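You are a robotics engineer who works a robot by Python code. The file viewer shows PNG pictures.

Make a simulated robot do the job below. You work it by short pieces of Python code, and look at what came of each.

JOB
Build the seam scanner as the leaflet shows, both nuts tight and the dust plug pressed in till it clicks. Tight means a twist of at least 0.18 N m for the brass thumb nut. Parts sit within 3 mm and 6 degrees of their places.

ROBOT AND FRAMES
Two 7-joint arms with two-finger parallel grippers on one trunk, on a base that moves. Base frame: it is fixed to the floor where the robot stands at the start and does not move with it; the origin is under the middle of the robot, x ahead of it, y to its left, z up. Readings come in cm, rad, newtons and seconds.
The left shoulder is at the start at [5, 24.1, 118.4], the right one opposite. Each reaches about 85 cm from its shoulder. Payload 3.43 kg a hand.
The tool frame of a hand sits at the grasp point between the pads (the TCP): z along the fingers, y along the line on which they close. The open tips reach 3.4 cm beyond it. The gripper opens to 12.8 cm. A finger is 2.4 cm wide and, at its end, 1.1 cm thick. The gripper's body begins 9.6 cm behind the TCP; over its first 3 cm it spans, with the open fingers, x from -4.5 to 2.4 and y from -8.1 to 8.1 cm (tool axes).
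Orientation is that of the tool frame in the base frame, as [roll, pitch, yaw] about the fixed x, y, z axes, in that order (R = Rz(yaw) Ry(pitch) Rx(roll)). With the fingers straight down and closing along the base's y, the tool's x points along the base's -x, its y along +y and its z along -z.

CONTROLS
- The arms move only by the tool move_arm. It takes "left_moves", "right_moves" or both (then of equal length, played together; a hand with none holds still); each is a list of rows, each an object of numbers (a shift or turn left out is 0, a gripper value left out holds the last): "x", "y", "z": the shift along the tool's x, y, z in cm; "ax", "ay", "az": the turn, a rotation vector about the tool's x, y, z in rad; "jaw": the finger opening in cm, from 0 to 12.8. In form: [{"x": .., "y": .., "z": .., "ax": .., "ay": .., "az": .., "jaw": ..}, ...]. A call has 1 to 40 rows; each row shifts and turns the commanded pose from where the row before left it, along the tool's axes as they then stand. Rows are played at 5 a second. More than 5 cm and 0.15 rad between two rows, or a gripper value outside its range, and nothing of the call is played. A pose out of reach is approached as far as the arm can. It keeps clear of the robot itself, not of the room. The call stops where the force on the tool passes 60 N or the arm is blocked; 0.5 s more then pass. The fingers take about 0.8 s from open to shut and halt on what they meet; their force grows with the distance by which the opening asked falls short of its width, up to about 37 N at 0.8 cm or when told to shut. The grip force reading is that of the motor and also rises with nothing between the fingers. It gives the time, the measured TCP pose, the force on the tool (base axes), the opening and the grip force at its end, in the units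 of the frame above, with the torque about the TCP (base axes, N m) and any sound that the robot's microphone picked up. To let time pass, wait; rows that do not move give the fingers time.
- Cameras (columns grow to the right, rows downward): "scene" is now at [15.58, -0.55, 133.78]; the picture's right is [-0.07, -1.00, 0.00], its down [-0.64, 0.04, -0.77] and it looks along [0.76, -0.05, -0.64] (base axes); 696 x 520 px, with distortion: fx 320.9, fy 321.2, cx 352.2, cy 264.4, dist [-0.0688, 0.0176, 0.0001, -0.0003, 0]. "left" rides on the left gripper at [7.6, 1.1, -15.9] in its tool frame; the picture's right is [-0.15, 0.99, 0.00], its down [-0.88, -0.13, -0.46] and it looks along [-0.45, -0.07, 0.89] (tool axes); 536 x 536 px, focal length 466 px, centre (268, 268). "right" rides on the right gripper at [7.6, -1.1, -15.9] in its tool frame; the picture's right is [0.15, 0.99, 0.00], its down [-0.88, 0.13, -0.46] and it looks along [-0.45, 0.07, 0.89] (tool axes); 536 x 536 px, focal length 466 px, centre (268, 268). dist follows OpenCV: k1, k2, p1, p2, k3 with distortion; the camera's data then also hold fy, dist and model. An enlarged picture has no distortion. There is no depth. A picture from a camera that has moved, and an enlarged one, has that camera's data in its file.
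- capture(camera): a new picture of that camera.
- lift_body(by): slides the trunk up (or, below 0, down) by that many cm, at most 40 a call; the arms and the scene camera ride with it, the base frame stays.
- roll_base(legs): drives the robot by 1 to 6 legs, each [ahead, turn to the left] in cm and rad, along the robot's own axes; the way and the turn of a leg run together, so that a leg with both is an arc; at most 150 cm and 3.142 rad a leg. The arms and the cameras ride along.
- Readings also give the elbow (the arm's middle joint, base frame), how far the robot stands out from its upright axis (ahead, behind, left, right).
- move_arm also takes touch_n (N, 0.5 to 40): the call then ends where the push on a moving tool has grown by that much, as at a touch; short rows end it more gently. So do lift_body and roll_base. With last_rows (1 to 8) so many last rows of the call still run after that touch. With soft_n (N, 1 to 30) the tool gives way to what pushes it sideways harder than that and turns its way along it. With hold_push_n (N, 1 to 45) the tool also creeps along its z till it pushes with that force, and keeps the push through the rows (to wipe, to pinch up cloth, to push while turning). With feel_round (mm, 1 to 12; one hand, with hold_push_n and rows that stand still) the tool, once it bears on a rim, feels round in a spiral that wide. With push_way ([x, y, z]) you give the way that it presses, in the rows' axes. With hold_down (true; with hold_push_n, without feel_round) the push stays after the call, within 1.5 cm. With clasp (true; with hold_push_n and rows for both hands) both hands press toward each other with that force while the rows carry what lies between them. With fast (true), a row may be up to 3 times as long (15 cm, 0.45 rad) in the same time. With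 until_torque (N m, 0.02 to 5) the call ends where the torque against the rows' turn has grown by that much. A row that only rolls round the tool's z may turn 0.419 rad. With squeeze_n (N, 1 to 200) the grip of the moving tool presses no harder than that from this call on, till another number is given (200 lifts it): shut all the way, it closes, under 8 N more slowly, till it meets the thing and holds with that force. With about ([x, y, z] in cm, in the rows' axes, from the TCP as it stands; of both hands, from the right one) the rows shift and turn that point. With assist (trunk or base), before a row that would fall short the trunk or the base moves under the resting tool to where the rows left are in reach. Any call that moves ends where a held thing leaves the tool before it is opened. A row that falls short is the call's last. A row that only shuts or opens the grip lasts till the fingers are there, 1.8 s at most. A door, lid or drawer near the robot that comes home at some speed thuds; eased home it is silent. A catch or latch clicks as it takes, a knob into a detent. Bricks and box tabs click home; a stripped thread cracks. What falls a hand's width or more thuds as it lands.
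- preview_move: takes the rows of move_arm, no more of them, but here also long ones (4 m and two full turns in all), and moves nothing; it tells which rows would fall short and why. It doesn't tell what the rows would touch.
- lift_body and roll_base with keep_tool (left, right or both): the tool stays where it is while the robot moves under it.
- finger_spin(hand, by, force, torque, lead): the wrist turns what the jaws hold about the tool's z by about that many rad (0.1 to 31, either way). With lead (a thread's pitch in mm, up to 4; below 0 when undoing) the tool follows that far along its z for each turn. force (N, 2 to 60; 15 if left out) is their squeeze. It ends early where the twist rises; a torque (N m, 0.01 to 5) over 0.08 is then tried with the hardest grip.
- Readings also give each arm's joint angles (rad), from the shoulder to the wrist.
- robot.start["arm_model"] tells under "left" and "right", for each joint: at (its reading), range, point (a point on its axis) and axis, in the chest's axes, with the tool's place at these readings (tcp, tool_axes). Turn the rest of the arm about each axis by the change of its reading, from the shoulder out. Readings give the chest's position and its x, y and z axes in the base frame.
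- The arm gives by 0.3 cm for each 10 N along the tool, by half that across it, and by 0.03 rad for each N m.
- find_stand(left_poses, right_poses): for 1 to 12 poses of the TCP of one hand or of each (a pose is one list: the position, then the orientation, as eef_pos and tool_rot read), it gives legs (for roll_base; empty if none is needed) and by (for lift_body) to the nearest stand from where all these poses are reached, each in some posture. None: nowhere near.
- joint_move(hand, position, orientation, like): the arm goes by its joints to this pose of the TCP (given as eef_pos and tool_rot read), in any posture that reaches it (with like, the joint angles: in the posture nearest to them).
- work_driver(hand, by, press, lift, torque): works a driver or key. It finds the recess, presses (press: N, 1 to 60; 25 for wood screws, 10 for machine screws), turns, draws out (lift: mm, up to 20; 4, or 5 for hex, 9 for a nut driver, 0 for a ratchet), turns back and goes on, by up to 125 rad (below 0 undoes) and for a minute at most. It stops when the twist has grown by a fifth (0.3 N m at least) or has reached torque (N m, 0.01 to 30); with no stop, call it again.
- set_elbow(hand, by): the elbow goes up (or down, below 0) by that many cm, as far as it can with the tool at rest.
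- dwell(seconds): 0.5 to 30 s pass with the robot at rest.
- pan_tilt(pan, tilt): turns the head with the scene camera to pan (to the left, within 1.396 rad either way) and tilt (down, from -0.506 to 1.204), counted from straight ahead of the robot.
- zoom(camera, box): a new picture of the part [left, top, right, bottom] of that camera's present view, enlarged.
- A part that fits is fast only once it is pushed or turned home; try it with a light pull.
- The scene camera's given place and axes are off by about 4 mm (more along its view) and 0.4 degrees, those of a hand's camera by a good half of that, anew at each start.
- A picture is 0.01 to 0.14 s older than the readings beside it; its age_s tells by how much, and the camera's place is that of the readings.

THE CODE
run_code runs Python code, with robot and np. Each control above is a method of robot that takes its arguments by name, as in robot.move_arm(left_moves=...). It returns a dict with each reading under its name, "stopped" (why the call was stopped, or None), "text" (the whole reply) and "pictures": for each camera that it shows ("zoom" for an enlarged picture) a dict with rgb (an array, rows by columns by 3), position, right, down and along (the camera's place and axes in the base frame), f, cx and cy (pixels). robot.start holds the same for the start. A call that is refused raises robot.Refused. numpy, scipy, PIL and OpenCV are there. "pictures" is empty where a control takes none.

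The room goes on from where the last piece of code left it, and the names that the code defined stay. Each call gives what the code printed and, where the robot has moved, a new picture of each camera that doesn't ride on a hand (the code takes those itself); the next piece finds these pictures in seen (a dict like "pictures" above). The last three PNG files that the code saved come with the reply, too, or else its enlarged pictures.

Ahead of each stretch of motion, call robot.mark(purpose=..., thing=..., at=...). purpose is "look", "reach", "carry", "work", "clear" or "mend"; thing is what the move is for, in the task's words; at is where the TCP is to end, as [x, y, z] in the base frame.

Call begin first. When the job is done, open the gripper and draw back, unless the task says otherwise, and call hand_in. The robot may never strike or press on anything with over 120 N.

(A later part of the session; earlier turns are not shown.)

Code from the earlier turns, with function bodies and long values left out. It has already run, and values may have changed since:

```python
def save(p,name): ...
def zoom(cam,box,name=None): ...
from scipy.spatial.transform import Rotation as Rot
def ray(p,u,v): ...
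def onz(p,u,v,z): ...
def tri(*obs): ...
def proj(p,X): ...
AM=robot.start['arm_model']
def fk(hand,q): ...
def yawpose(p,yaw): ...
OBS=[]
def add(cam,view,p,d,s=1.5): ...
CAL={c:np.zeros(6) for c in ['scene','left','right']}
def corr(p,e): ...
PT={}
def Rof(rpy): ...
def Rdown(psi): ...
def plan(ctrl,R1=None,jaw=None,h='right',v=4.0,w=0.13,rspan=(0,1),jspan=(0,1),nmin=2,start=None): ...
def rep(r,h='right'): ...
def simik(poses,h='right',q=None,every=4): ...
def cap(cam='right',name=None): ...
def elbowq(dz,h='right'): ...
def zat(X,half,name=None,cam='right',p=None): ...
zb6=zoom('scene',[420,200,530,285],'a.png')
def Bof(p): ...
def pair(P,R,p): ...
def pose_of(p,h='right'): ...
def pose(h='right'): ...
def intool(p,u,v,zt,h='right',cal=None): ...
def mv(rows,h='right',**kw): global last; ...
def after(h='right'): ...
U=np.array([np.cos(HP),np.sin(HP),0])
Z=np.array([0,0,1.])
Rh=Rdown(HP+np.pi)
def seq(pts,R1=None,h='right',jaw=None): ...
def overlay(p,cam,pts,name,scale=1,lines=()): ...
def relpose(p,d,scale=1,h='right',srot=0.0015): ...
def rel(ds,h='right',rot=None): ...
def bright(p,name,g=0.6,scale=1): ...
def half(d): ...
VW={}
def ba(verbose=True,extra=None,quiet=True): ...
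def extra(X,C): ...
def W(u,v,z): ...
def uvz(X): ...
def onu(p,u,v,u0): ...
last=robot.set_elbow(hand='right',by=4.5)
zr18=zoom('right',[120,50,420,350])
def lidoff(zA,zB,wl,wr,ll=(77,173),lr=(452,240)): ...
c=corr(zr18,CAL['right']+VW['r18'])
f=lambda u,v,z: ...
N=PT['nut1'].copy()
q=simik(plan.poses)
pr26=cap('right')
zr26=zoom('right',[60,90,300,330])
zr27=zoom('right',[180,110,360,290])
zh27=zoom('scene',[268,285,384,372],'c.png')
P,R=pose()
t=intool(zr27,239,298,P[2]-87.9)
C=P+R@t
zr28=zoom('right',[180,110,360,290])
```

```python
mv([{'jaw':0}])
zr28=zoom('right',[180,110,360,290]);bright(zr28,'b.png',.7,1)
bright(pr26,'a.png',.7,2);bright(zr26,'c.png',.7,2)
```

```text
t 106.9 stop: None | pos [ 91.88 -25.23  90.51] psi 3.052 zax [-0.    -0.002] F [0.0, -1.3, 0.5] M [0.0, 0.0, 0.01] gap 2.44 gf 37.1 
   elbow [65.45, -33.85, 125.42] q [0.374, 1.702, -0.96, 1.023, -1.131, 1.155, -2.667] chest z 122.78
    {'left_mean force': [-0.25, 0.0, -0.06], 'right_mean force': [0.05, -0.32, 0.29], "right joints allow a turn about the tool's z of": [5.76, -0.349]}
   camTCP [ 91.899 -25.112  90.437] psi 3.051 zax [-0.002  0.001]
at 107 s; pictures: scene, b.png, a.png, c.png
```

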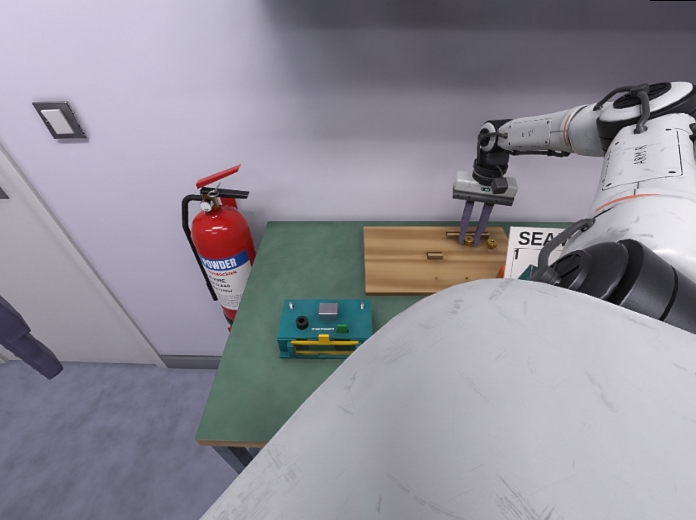

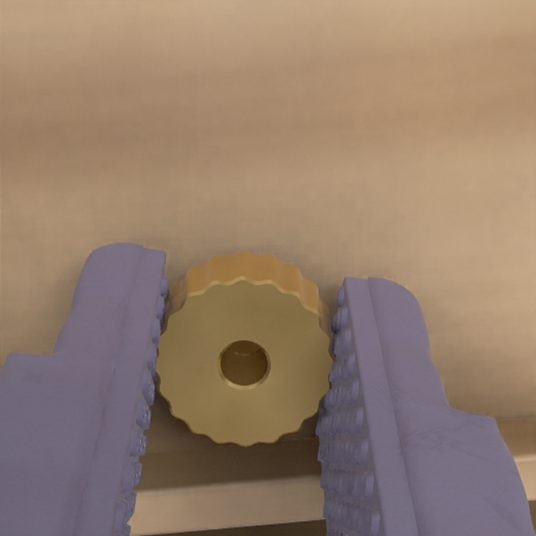

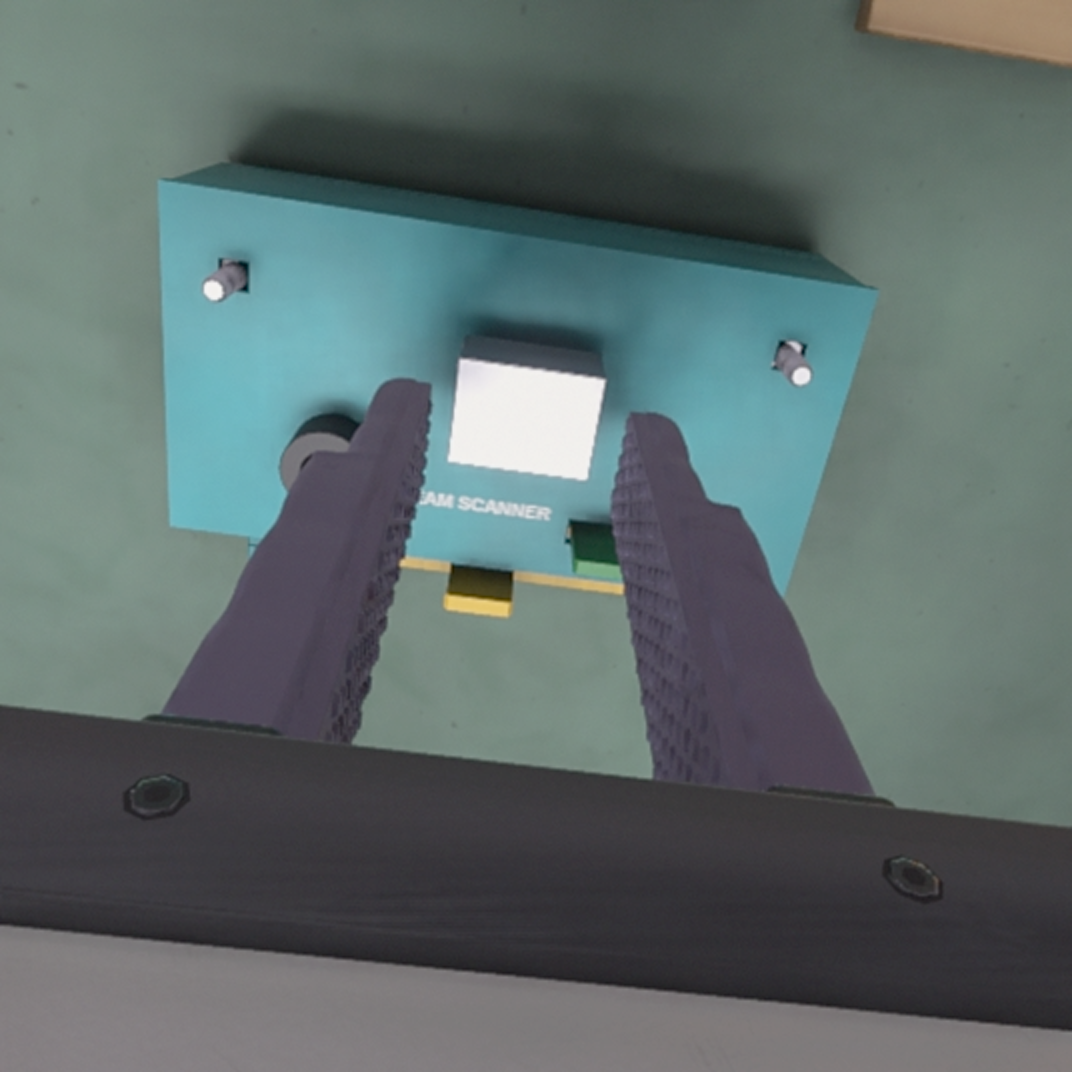

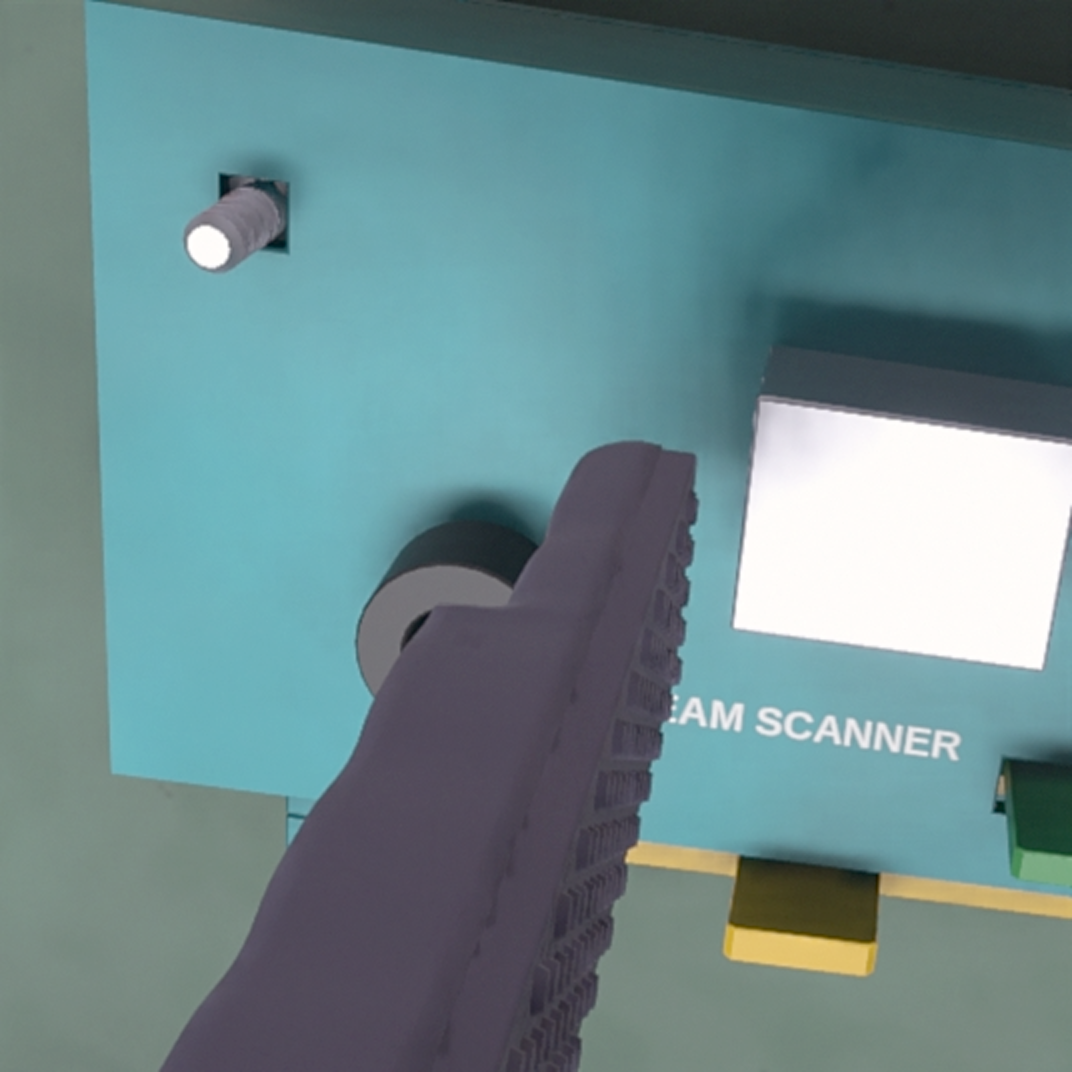

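```python
tn=intool(zr28,244.5,365,2.53);print('nut in tool',tn)
add('right','r26',zr26,half(dict(SL=(208,246),LFL=(111,772),KBL=(759,399),KFL=(733,628),KFR=(1043,669))),s=.8)
add('right','r26',pr26,half(dict(SR=(800.5,375),LBL=(158,180),LBR=(878,290),KBR=(606,377))),s=.6)
add('scene','s27',zh27,dict(SL=(140,104),SR=(562,105),LBL=(105,86),LBR=(612,87),LFL=(57,310),KBL=(312,104),KBR=(418,105),KFL=(306,168),KFR=(416,170),SOCK=(205.5,207)),s=1)
robot.mark(purpose='carry',thing='brass thumb nut',at=list(W(63.15,1.97,95.5)))
P=pose()[0];T=W(63.15,1.98,0)
rows=plan([P+3.5*Z,[P[0],P[1],99],[78,-5,101.5],T+101*Z,T+96.6*Z],Rh,rspan=(.2,.8));simik(plan.poses)
mv(rows)
p=cap('right');pr29=p;bright(p,'a.png',.7,2);zr29=zoom('right',[110,40,370,300]);bright(zr29,'b.png',.7,2)
zs29=zoom('scene',[256,268,376,358]);bright(zs29,'c.png',.8,2)
```

```text
nut in tool [0.032 0.025 2.53 ]
0 [ 91.9 -25.1  91.7] [ 0.38  1.72 -0.95  1.03 -1.13  1.18 -2.66] elb [ 65.3 -34.1 126. ] err 0.0000
4 [ 87.3 -18.5  99.7] [ 0.39  1.89 -0.78  1.37 -1.2   1.29 -2.39] elb [ 63.6 -35.3 131. ] err 0.0001
8 [ 78.5  -6.4 101.1] [ 0.25  1.74 -0.34  1.7  -1.42  1.46 -2.01] elb [ 65.5 -33.3 127.6] err 0.0000
12 [ 68.5   4.9 101.2] [ 0.7   1.09 -0.39  1.85 -1.84  2.01 -1.71] elb [ 66.9 -22.5 112.6] err 0.0001
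16 [62.1 11.6 96.6] [ 0.81  0.88 -0.63  1.83 -1.96  1.95 -1.54] elb [ 65.5 -16.3 109.7] err 0.0000
t 111.8 stop: stopped in row 17 (right hand): the arm was blocked (upper arm on something outside); the commanded pose is now the measured one | pos [62.52 11.46 97.32] psi -2.995 zax [0.018 0.001] F [0.3, 0.5, -1.4] M [0.04, -0.03, 0.01] gap 2.44 gf 37.0 
   elbow [67.88, -17.31, 115.71] q [1.096, 1.037, -1.028, 1.841, -1.785, 1.756, -1.457] chest z 122.61
    {"right joints allow a turn about the tool's z of": [4.538, -1.571], 'the right forearm leant on something, up to 57 N': '', 'hardest press of base, trunk or arm so far': '67 N', 'stops so far': 1, 'stopped in row 17 (right hand)': 'the arm was blocked (upper arm on something outside); the commanded pose is now the measured one'}
   camTCP [62.528 11.315 97.295] psi -2.998 zax [0.019 0.   ]
at 112 s; hardest press of base, trunk or arm so far: 67 N; pictures: scene, a.png, b.png, c.png
```

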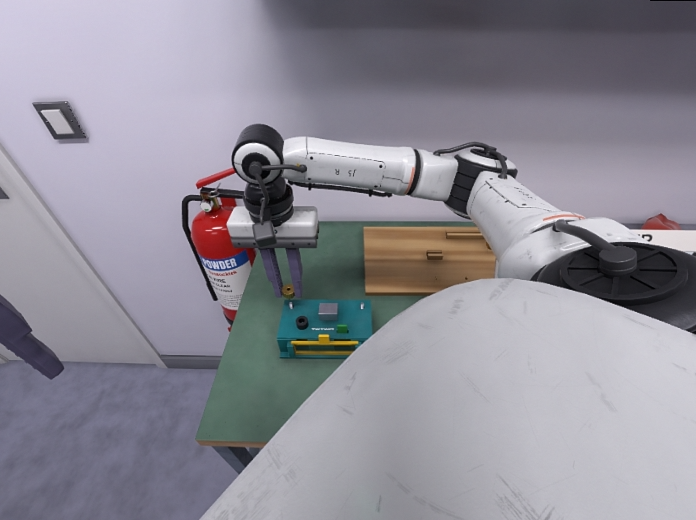

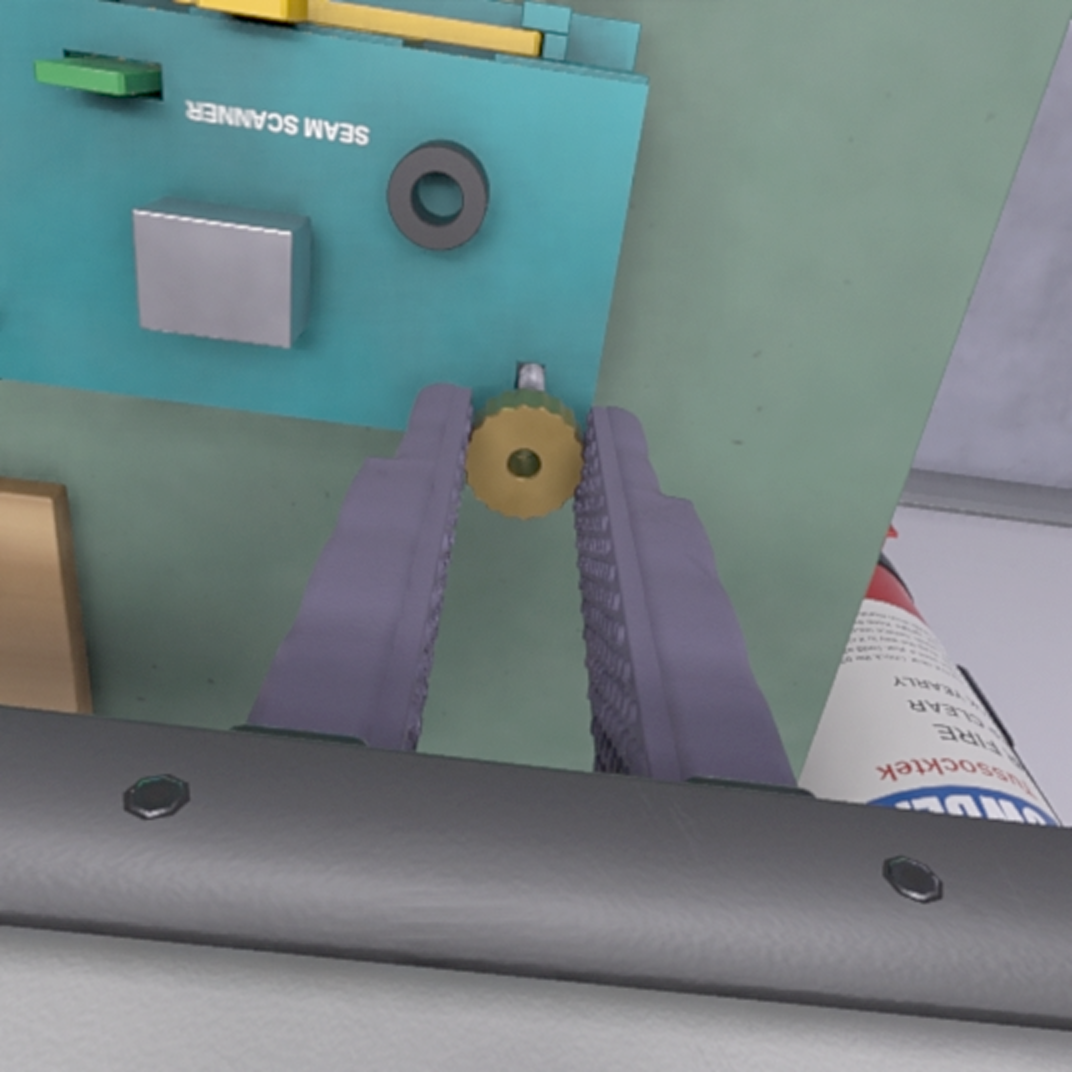

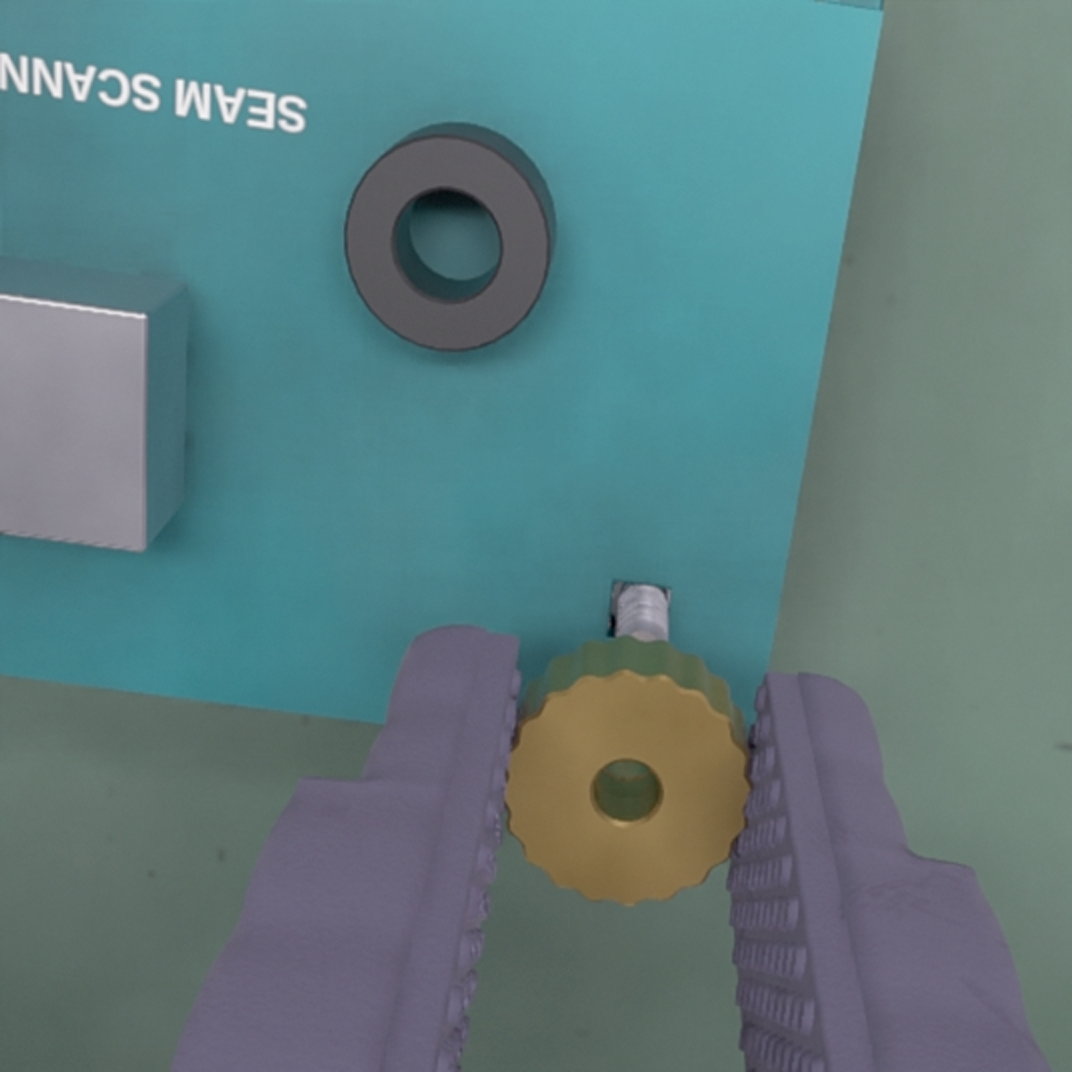

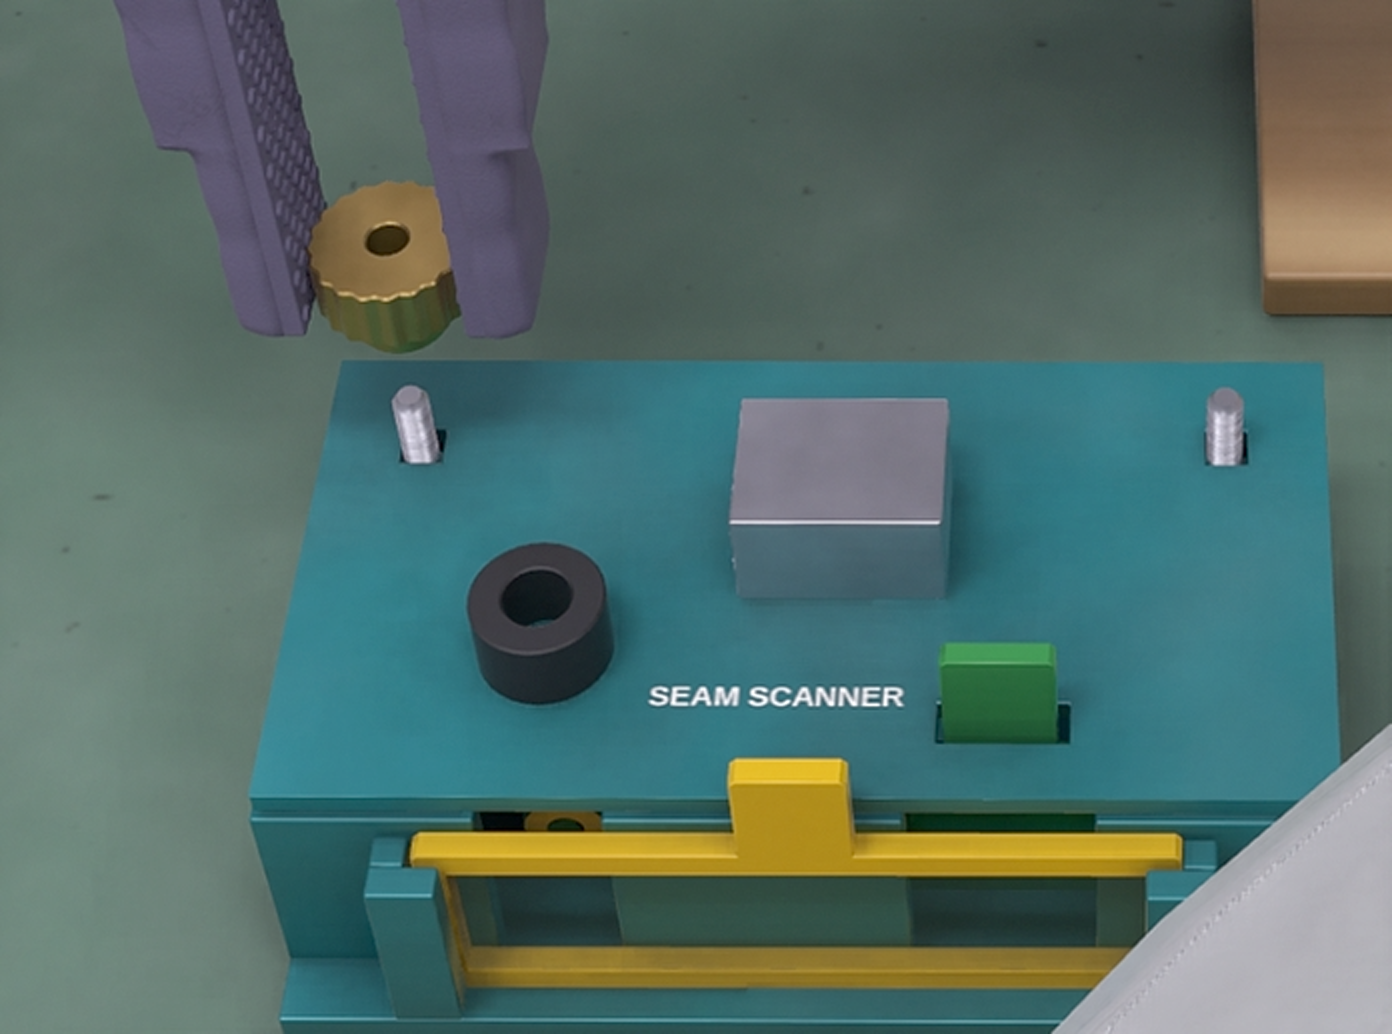

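```python
print(last['text'])
robot.mark(purpose='mend',thing='elbow off the leaflet',at=list(pose()[0]))
last=robot.set_elbow(hand='right',by=21);rep(last);after()
```

```text
time_s: 111.8
left_eef_pos: [26.68, 20.97, 120.27]
left_tool_rot: [-3.141, 0.0, -2.034]
left_contact_force: [0.5, -0.5, 0.5]
left_moment: [0.02, 0.01, 0.01]
left_finger_gap: 12.79
left_grip_force: 0.0
left_joint angles: [1.92, 0.319, -1.292, 1.698, 1.969, -1.894, 1.492]
left_elbow: [-0.24, 29.64, 133.81]
right_eef_pos: [62.52, 11.46, 97.32]
right_tool_rot: [-3.14, 0.018, -2.995]
right_contact_force: [0.3, 0.5, -1.4]
right_moment: [0.04, -0.03, 0.01]
right_finger_gap: 2.44
right_grip_force: 37.0
right_joint angles: [1.096, 1.037, -1.028, 1.841, -1.785, 1.756, -1.457]
right_elbow: [67.88, -17.31, 115.71]
right joints allow a turn about the tool's z of: [4.538, -1.571]
the right forearm leant on something, up to 57 N
trunk travel left (down, up): [-39.9, 0.2]
robot x, y, heading: [13.93, -13.92, 1.107]
stands out: [51.2, 28.0, 38.1, 57.0]
chest position: [13.72, -14.0, 122.61]
chest axes: [[0.4449, 0.8956, 0.0], [-0.8956, 0.4449, -0.0002], [-0.0002, 0.0001, 1.0]]
head pan, tilt: [-0.949, 0.75]
hardest press of base, trunk or arm so far: 67 N
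stops so far: 1
stopped in row 17 (right hand): the arm was blocked (upper arm on something outside); the commanded pose is now the measured one
t 114.1 stop: None | pos [62.53 11.49 97.34] psi -2.995 zax [0.019 0.001] F [-0.5, -0.3, -0.2] M [-0.01, -0.01, 0.01] gap 2.44 gf 37.2 
   elbow [65.68, -15.01, 134.74] q [2.25, 0.867, -2.555, 1.841, -1.258, 1.075, -1.491] chest z 122.59
    {'right hand out of reach, approached as far as the arm can': 'row 1', 'hardest press of base, trunk or arm so far': '67 N', 'stops so far': 1}
   camTCP [62.534 11.344 97.324] psi -2.998 zax [0.02  0.001]
at 114 s; hardest press of base, trunk or arm so far: 67 N; pictures: scene
```

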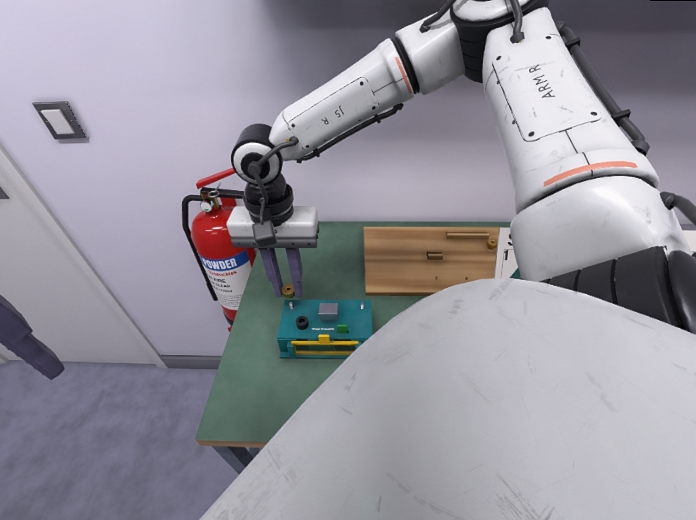

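```python
zs30=zoom('scene',[440,200,550,283],'a.png')
zr30=zoom('right',[50,20,350,320]);bright(zr30,'b.png',.7,2)
print('before',onz(corr(zb6,CAL['scene']),562,160,111.3))
```

```text
before [ 64.346 -22.557 111.3  ]
at 114 s; hardest press of base, trunk or arm so far: 67 N; pictures: a.png, b.png
```

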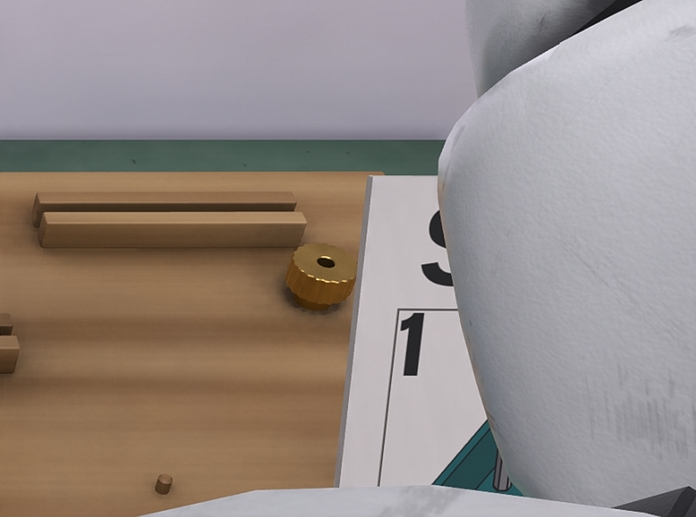

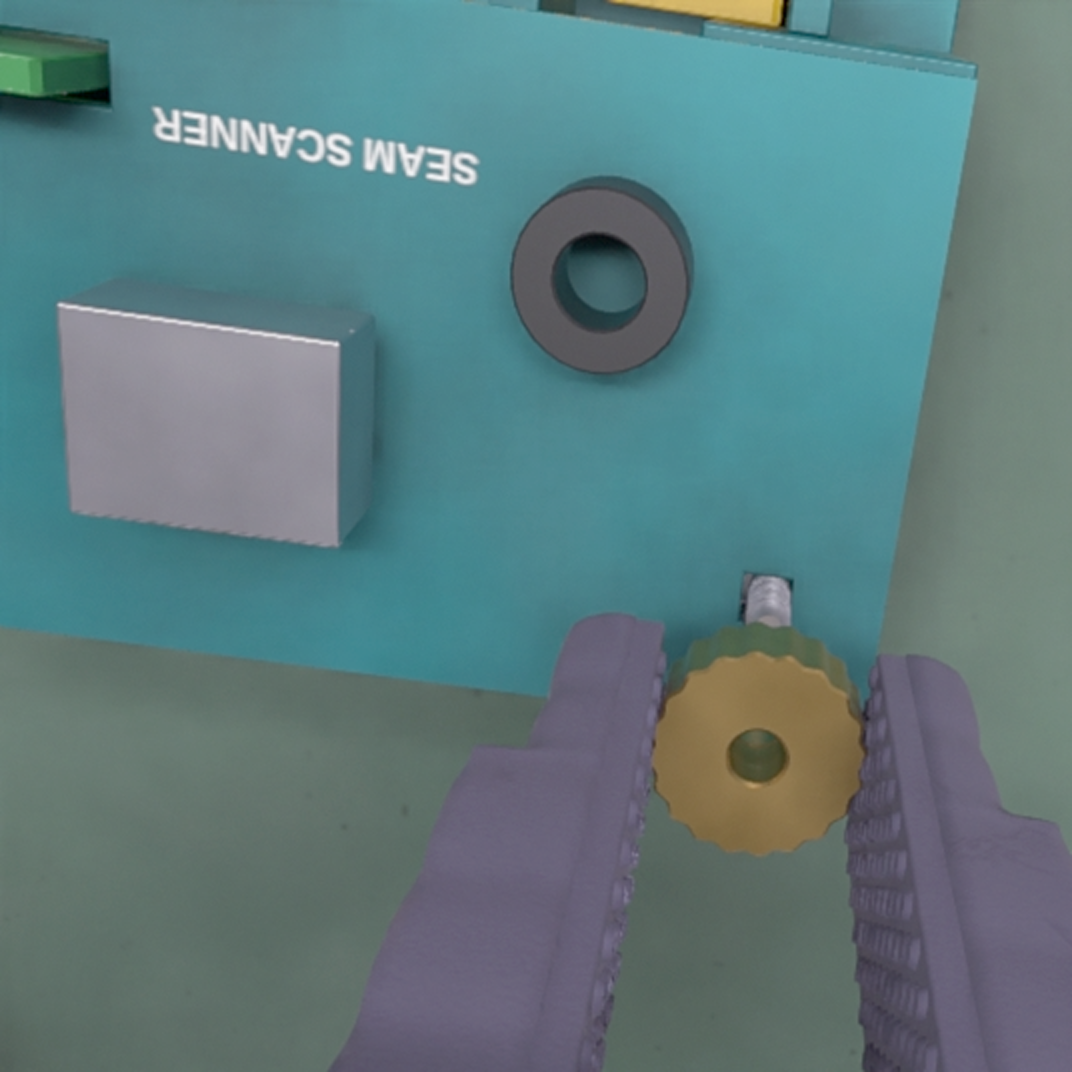

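```python
LC=onz(corr(zs30,CAL['scene']),369,176,111.3);print('leaflet corner now',LC)
LEAF=np.array([LC+a*np.array([4.3,-42,0])+b*np.array([-14.8,-1.7,-26.2]) for a in np.linspace(0,1,43) for b in np.linspace(0,1,16)])
def segd(a,b):
    t=np.clip((LEAF-a)@(b-a)/((b-a)@(b-a)),0,1);return np.linalg.norm(LEAF-a-t[:,None]*(b-a),axis=1).min()
def clear(q,h='right'):
    Rc=np.array(last['chest axes']).T;pc=np.array(last['chest position']);p,R,P,A=fk(h,q);P=P@Rc.T+pc;p=Rc@p+pc;R=Rc@R
    arm=min(segd(P[1],P[3]),segd(P[3],P[5]))-6.5
    hand=min(segd(P[5],p+R@[0,0,-14])-5.5,segd(p+R@[-1,-6,-12],p+R@[-1,6,-12])-4.5,segd(p+R@[0,0,-18],p+R@[8.5,-1.2,-18])-3.5)
    return arm,hand,p,R,P[3]
def simik(poses,h='right',q=None,every=4,gate=True):
    q=np.array(last[h+'_joint angles'] if q is None else q,float);worst=[99,99]
    Rc=np.array(last['chest axes']).T;pc=np.array(last['chest position']);rg=np.array(AM[h]['range'])
    for i,(p,R) in enumerate(poses):
        pt=Rc.T@(p-pc);Rt=Rc.T@R
        for it in range(200):
            pp,RR,P,A=fk(h,q);e=np.r_[(pt-pp)/100,Rot.from_matrix(Rt@RR.T).as_rotvec()*.3];n=np.linalg.norm(e)
            if n<1e-4: break
            J=np.vstack([np.cross(A,(pp-P)/100).T,A.T*.3]);q=np.clip(q+J.T@np.linalg.solve(J@J.T+1e-4*np.eye(6),e*min(1,.02/n)),rg[:,0],rg[:,1])
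        a,b,_,_,el=clear(q,h);worst=[min(worst[0],a),min(worst[1],b)]
        if every and(i%every==0 or i==len(poses)-1): print(i,p.round(1),q.round(2),'elb',el.round(1),'clr %.1f %.1f'%(a,b),'err %.4f'%n)
    if every: print('worst clearance',np.round(worst,1))
    if gate: assert worst[0]>5 and worst[1]>2,'too near the leaflet'
    return q
add('right','r30',zr30,half(dict(SOCK=(600,282),KFL=(339,344),KFR=(59,304),KBL=(339,547),KBR=(70,513),LFL=(974,79))),s=.8)
ba(extra=extra,verbose=['SL','SR','SOCK','KFL','KFR','KBL','KBR','LFL','LBL','LBR'])
P2,R2=relpose(zr30,dict(SOCK=(600,282),KFL=(339,344),KFR=(59,304),KBL=(339,547),KBR=(70,513),LFL=(974,79)),scale=2)
tn=intool(zr30,758/2-.25,757/2-.25,2.53);print(tn)
T=PT['SL']-Rh@[tn[0],tn[1],0];T[2]=0
rows=plan([T+96.1*Z],Rh,v=.6,start=(P2,R2));simik(plan.poses);print(robot.preview_move(right_moves=rows+[{'z':2.0}])['text'])
```

```text
leaflet corner now [ 63.896 -20.979 111.3  ]
scene [ 0.062 -0.178 -0.205] [-0.139 -0.253  0.245] +- [0.066 0.12  0.105] [0.074 0.057 0.049]
left [-0.104  0.046 -0.305] [-0.137  0.039 -0.042] +- [0.133 0.134 0.166] [0.148 0.144 0.133]
right [ 0.248 -0.095  0.276] [-0.007  0.009  0.158] +- [0.036 0.069 0.126] [0.091 0.081 0.07 ]
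s4 1.22 [('plug', [4.5, 2.1])]
KBL [62.416  5.863 91.904] uv 62.58 -3.78 [0.05 0.05 0.16]
KBR [62.958  2.535 91.867] uv 62.60 -7.15 [0.06 0.05 0.16]
KFL [59.918  5.466 91.887] uv 60.05 -3.79 [0.05 0.05 0.16]
KFR [60.421  2.148 91.828] uv 60.04 -7.15 [0.05 0.05 0.16]
LBL [63.775 13.452 89.851] uv 65.08 3.51 [0.06 0.06 0.17]
LBR [66.357 -3.303 89.849] uv 65.07 -13.44 [0.06 0.05 0.17]
LFL [55.029 12.101 89.899] uv 56.23 3.52 [0.05 0.05 0.16]
SL [62.103 11.538 91.245] uv 63.14 1.87 [0.05 0.05 0.16]
SOCK [58.418  8.299 91.314] uv 59.00 -0.76 [0.05 0.05 0.17]
SR [64.178 -1.897 91.226] uv 63.13 -11.72 [0.06 0.05 0.16]
relpose [62.489 11.512 97.304] d [-0.045  0.169 -0.021] psi -2.999 zax [0.02  0.001] rms 0.36
[0.068 0.034 2.53 ]
0 [62.5 11.5 97.2] [ 2.25  0.87 -2.56  1.84 -1.26  1.08 -1.49] elb [ 65.8 -15.  134.4] clr 14.5 22.3 err 0.0000
4 [62.2 11.5 96.1] [ 2.22  0.87 -2.55  1.83 -1.25  1.06 -1.51] elb [ 65.9 -14.7 133.9] clr 14.2 22.4 err 0.0000
worst clearance [14.2 22.3]
every row is in reach
at 114 s; hardest press of base, trunk or arm so far: 67 N; pictures: scene
```

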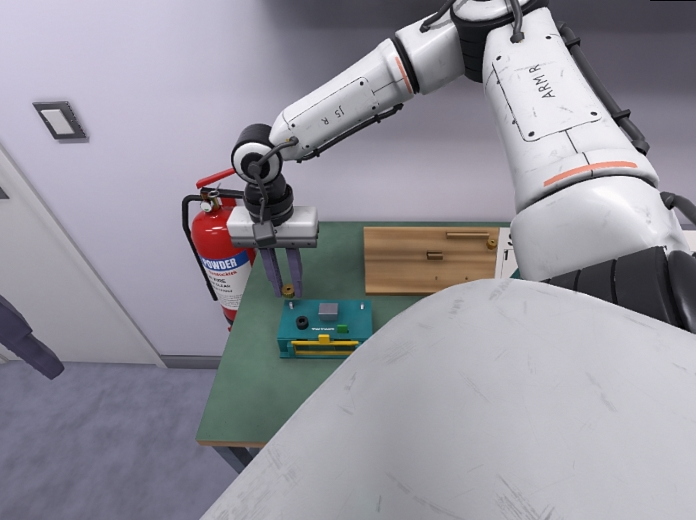

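```python
robot.mark(purpose='carry',thing='brass thumb nut',at=list(T+95.4*Z))
mv(rows,touch_n=5)
zr31=zoom('right',[50,20,350,320]);bright(zr31,'b.png',.7,2)
zs31=zoom('scene',[250,268,340,336]);bright(zs31,'c.png',.8,1)
```

```text
t 115.6 stop: None | pos [62.29 11.53 95.98] psi -2.986 zax [-0.004 -0.002] F [0.5, -0.3, -1.0] M [-0.03, 0.0, -0.02] gap 2.44 gf 36.3 
   elbow [67.16, -15.39, 131.48] q [2.115, 0.941, -2.398, 1.826, -1.335, 1.148, -1.487] chest z 122.59
    {"right joints allow a turn about the tool's z of": [4.538, -1.396], 'hardest press of base, trunk or arm so far': '67 N', 'stops so far': 1}
   camTCP [62.267 11.574 96.055] psi -2.986 zax [-0.004 -0.003]
at 116 s; hardest press of base, trunk or arm so far: 67 N; pictures: scene, b.png, c.png
```

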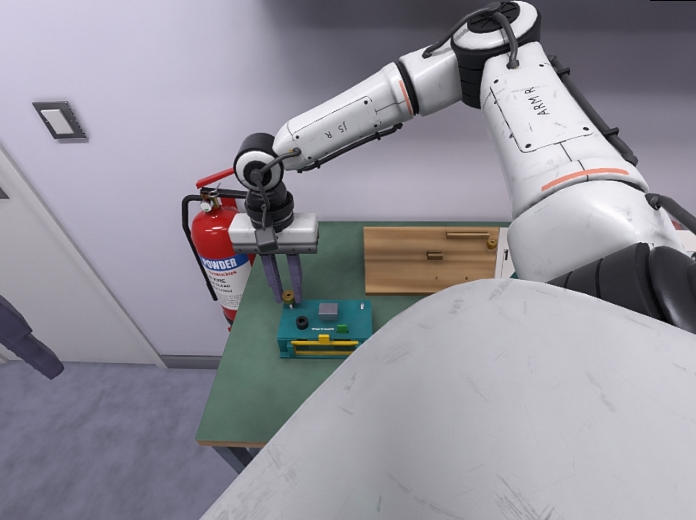

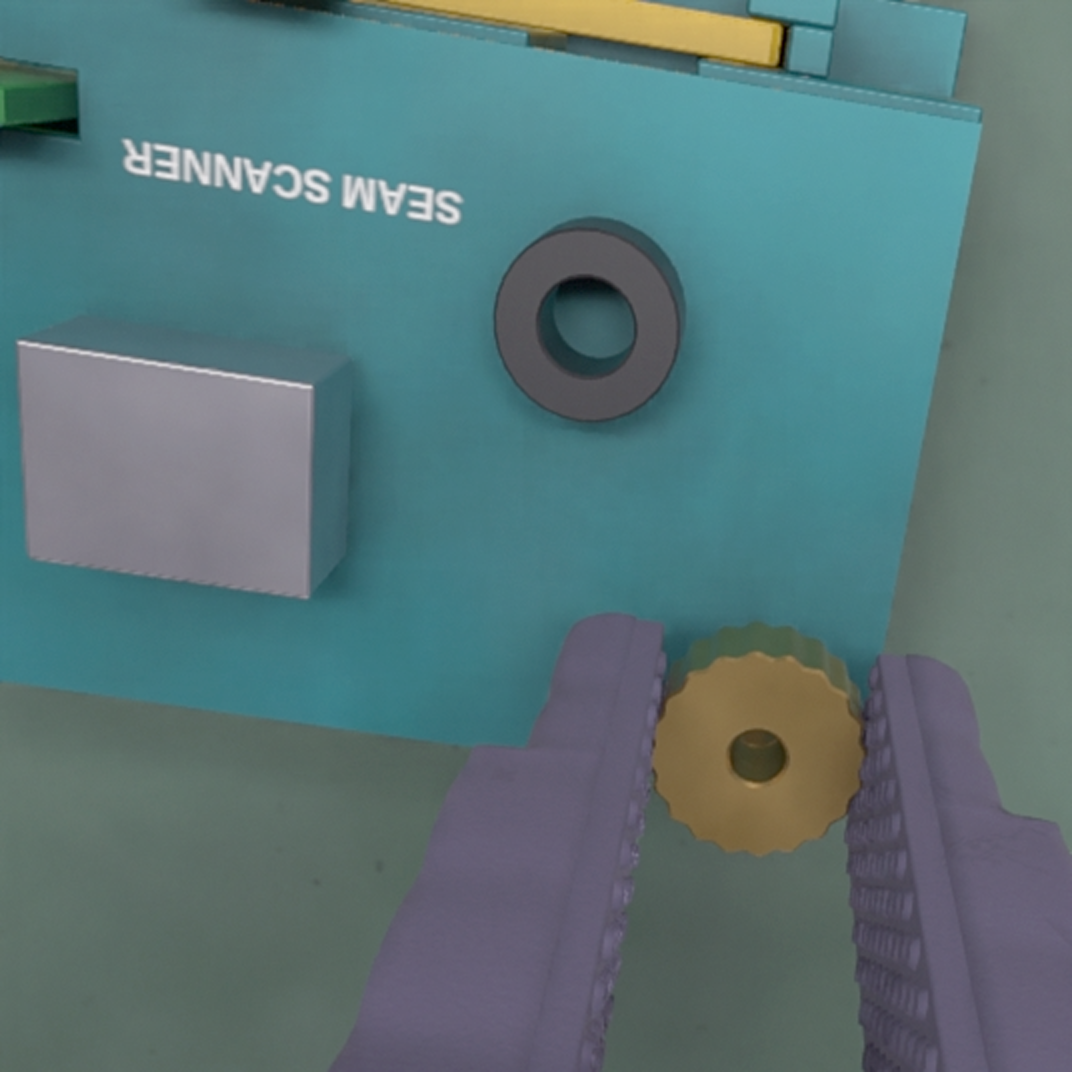

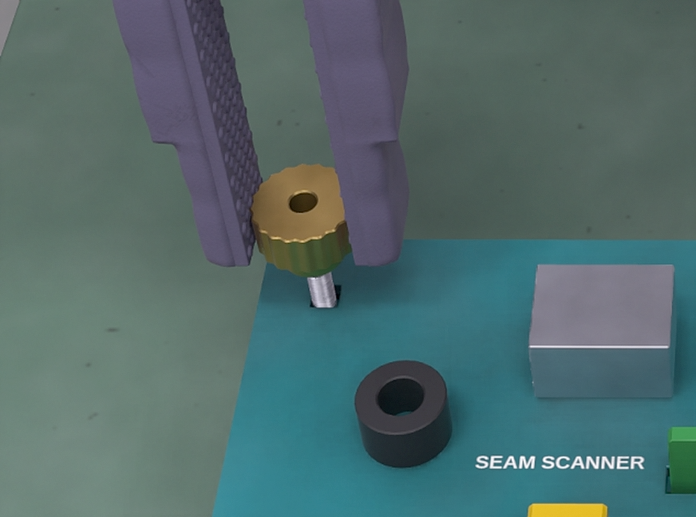

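```python
P2,R2=relpose(zr31,dict(SOCK=(586,327),KFL=(313,386),KFR=(18,342),KBL=(309,598),KBR=(28,558),LFL=(982,122)),scale=2)
top=P2+R2@tn;print('nut top',uvz(top),'bottom-stud',uvz(P2+R2@(tn+[0,0,2.0])-PT['SL']))
c=corr(zs31,CAL['scene']);print('scene nut',uvz(onz(c,303.5,201.5,top[2])),'sock',uvz(onz(c,400.5,396,PT['SOCK'][2])),uvz(PT['SOCK']),uvz(PT['SL']))
```

```text
relpose [62.253 11.532 95.996] d [-0.014 -0.042 -0.059] psi -2.986 zax [-0.004 -0.003] rms 0.46
nut top [63.206  1.875 93.467] bottom-stud [ 0.06  -0.004  0.222]
scene nut [63.249  1.977 93.467] sock [59.    -0.674 91.314] [59.    -0.76  91.314] [63.138  1.875 91.245]
at 116 s; hardest press of base, trunk or arm so far: 67 N; pictures: none, as the robot has not moved
```

```python
mv(rel([-.08*U-.05*Z]+[-.15*Z]*5+[-.2*Z]*5),touch_n=5)
zr32=zoom('right',[50,20,350,320]);bright(zr32,'b.png',.7,2)
zs32=zoom('scene',[250,268,340,336]);bright(zs32,'c.png',.8,1)
```

```text
t 118.3 stop: stopped in row 11 (right hand): the force on the tool changed by as much as was asked; the commanded pose now lies on the row's line, as far along as the tool got | pos [62.11 11.43 94.69] psi -2.986 zax [-0.004 -0.002] F [0.5, 0.2, -0.4] M [0.01, -0.03, 0.04] gap 2.44 gf 37.4 
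   elbow [68.09, -16.3, 127.3] q [1.895, 1.026, -2.131, 1.824, -1.471, 1.262, -1.454] chest z 122.57
    {"right joints allow a turn about the tool's z of": [4.363, -1.571], 'hardest press of base, trunk or arm so far': '67 N', 'stops so far': 1, 'stopped in row 11 (right hand)': "the force on the tool changed by as much as was asked; the commanded pose now lies on the row's line, as far along as the tool got"}
   camTCP [62.14  11.588 94.719] psi -2.984 zax [-0.003 -0.003]
at 118 s; hardest press of base, trunk or arm so far: 67 N; pictures: scene, b.png, c.png
```

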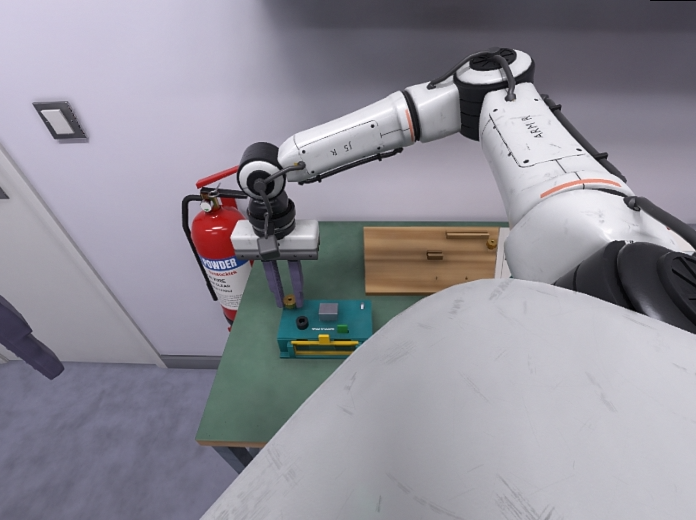

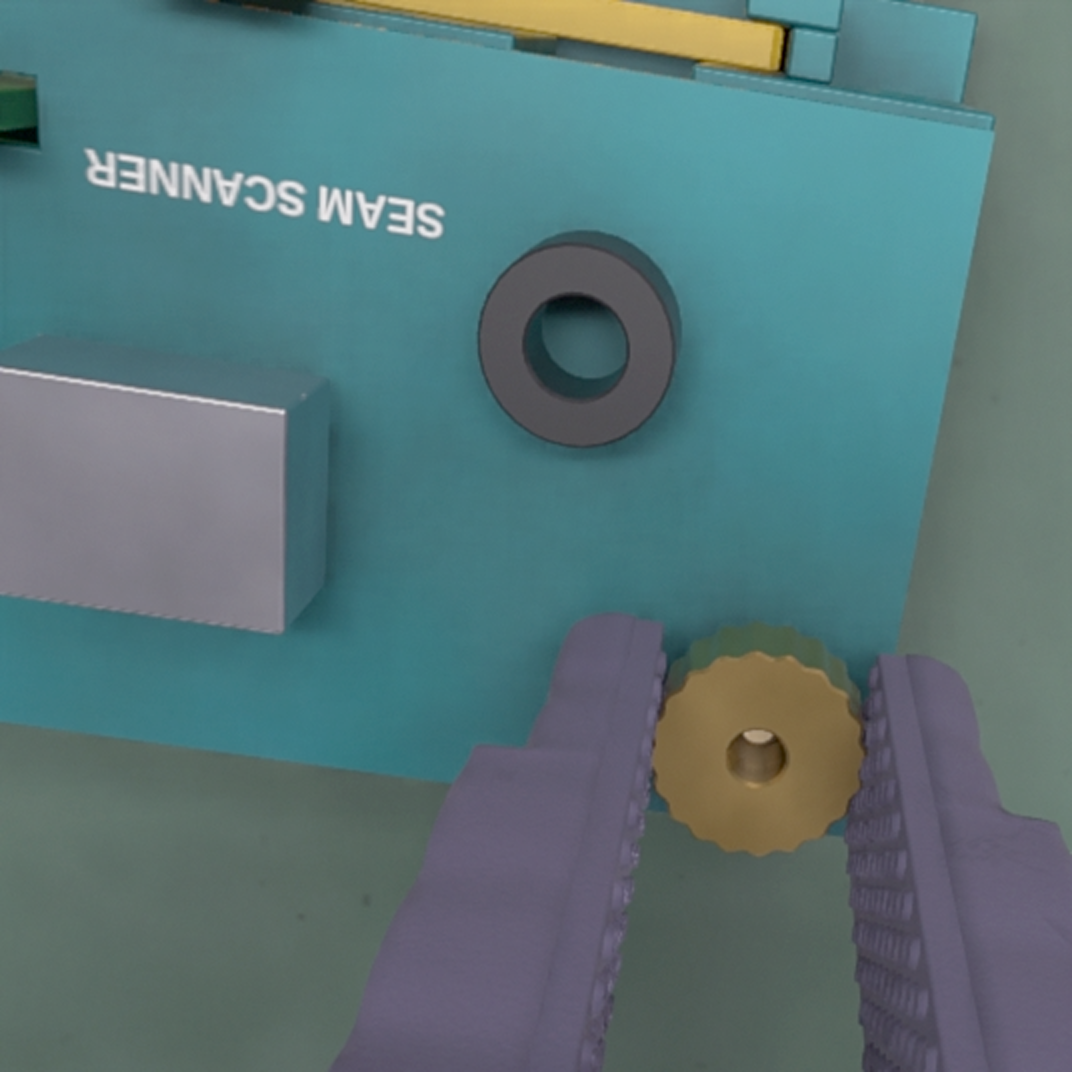

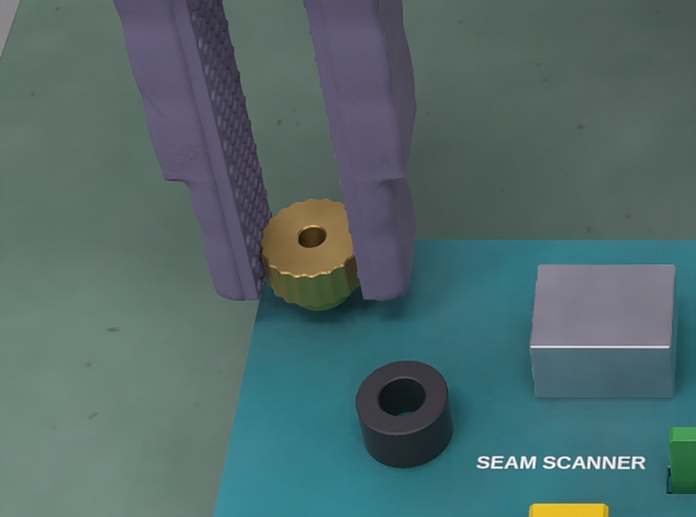

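```python
q0=np.array(last['right_joint angles']);print('clearance now',clear(q0)[:2])
P,R=pose();q1=simik([(P+z*Z,R) for z in [1,2,3,4.5]],every=0)
print(q1,clear(q1)[:2])
def elbowfrom(q,dz,h='right'):
    q=np.array(q,float);p0,R0,P,A=fk(h,q);z=P[3][2]+dz
    for it in range(400):
        pp,RR,P,A=fk(h,q);e=np.r_[(p0-pp)/100,Rot.from_matrix(R0@RR.T).as_rotvec()*.3,np.clip(z-P[3][2],-.1,.1)/100]
        Je=np.cross(A,(P[3]-P)/100)[:,2];Je[3:]=0
        J=np.vstack([np.cross(A,(pp-P)/100).T,A.T*.3,Je]);q=q+J.T@np.linalg.solve(J@J.T+1e-5*np.eye(7),e)
    return q
def jline(qa,qb,n=10):
    for s in np.linspace(0,1,n+1):
        a,b,p,R,el=clear(qa+(qb-qa)*s);print('%.1f'%s,'tcp',p.round(1),'u %.1f'%(p@U),'z',R[:,2].round(2),'psi %.2f'%np.arctan2(R[1,0],R[0,0]),'elb',el.round(1),'clr %.1f %.1f'%(a,b))
N2=PT['nut2'].copy();N2[2]=0
qe=simik([(N2+97*Z,Rdown(2.6))],q=[0.389,1.737,-0.929,1.038,-1.141,1.206,-2.3],every=1)
for dz in [0,2.5]:
    qq=elbowfrom(qe,dz);print('end',qq);jline(q1,qq)
```

```text
clearance now (np.float64(9.002398787598393), np.float64(22.59949706927683))
[ 1.985  1.04  -2.092  1.832 -1.406  1.369 -1.469] (np.float64(9.943703356983992), np.float64(22.335027441641763))
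0 [ 91.5 -30.9  97. ] [ 0.43  1.88 -1.09  1.03 -0.96  1.21 -2.37] elb [ 63.4 -35.8 130.1] clr 10.7 15.8 err 0.0000
worst clearance [10.7 15.8]
end [ 0.428  1.884 -1.092  1.033 -0.96   1.21  -2.372]
0.0 tcp [62.1 11.6 99.2] u 63.2 z [-0. -0. -1.] psi -2.98 elb [ 67.9 -17.3 128.6] clr 9.9 22.3
0.1 tcp [63.4 10.2 96.3] u 64.2 z [-0.13 -0.   -0.99] psi -3.04 elb [ 68.5 -19.1 125.6] clr 7.4 21.2
0.2 tcp [65.3  8.1 93.5] u 65.8 z [-0.23  0.01 -0.97] psi -3.12 elb [ 68.6 -21.4 123.3] clr 5.4 19.8
0.3 tcp [67.7  5.1 91. ] u 67.7 z [-0.3   0.04 -0.95] psi 3.07 elb [ 68.4 -24.  121.6] clr 3.9 18.4
0.4 tcp [70.7  1.2 88.9] u 70.0 z [-0.34  0.07 -0.94] psi 2.97 elb [ 67.9 -26.7 120.7] clr 3.1 17.1
0.5 tcp [73.9 -3.6 87.3] u 72.5 z [-0.35  0.1  -0.93] psi 2.87 elb [ 67.2 -29.4 120.6] clr 2.6 15.5
0.6 tcp [77.4 -9.1 86.7] u 75.1 z [-0.32  0.11 -0.94] psi 2.78 elb [ 66.4 -31.8 121.3] clr 2.8 13.4
0.7 tcp [ 81.  -15.   87.2] u 77.7 z [-0.27  0.11 -0.96] psi 2.70 elb [ 65.5 -33.8 122.8] clr 3.7 12.5
0.8 tcp [ 84.5 -20.9  89.1] u 80.3 z [-0.2   0.1  -0.98] psi 2.64 elb [ 64.7 -35.2 124.8] clr 5.3 13.1
0.9 tcp [ 88.1 -26.4  92.4] u 83.0 z [-0.1   0.06 -0.99] psi 2.61 elb [ 64.  -35.9 127.3] clr 7.7 14.3
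1.0 tcp [ 91.5 -30.9  97. ] u 85.7 z [-0.  0. -1.] psi 2.60 elb [ 63.4 -35.8 130.1] clr 10.7 15.8
end [ 0.078  1.953 -1.01   1.033 -0.674  1.108 -2.477]
0.0 tcp [62.1 11.6 99.2] u 63.2 z [-0. -0. -1.] psi -2.98 elb [ 67.9 -17.3 128.6] clr 9.9 22.3
0.1 tcp [62.4  9.7 95.3] u 63.2 z [-0.18 -0.02 -0.98] psi -3.05 elb [ 68.5 -19.3 125.1] clr 7.0 20.9
0.2 tcp [63.5  7.  91.8] u 63.8 z [-0.31 -0.   -0.95] psi -3.14 elb [ 68.6 -21.8 122.4] clr 4.6 19.1
0.3 tcp [65.4  3.4 88.8] u 65.1 z [-0.41  0.03 -0.91] psi 3.03 elb [ 68.2 -24.8 120.7] clr 2.9 17.2
0.4 tcp [68.  -1.1 86.3] u 67.0 z [-0.45  0.08 -0.89] psi 2.91 elb [ 67.6 -27.8 120. ] clr 1.9 15.7
0.5 tcp [71.1 -6.4 84.7] u 69.3 z [-0.45  0.12 -0.88] psi 2.79 elb [ 66.8 -30.6 120.4] clr 1.6 13.8
0.6 tcp [ 74.7 -12.3  84.3] u 71.9 z [-0.41  0.15 -0.9 ] psi 2.68 elb [ 65.9 -32.9 121.8] clr 2.2 11.9
0.7 tcp [ 78.7 -18.3  85.3] u 74.9 z [-0.34  0.15 -0.93] psi 2.61 elb [ 65.1 -34.5 124. ] clr 3.6 11.6
0.8 tcp [ 82.8 -23.9  87.9] u 78.2 z [-0.24  0.12 -0.96] psi 2.57 elb [ 64.5 -35.1 126.7] clr 6.0 12.4
0.9 tcp [ 87.2 -28.3  91.9] u 81.8 z [-0.12  0.07 -0.99] psi 2.56 elb [ 64.2 -34.6 129.7] clr 9.1 13.7
1.0 tcp [ 91.5 -30.9  97. ] u 85.7 z [-0.  0. -1.] psi 2.60 elb [ 64.  -33.1 132.6] clr 12.6 15.8
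at 118 s; hardest press of base, trunk or arm so far: 67 N; pictures: none, as the robot has not moved
```

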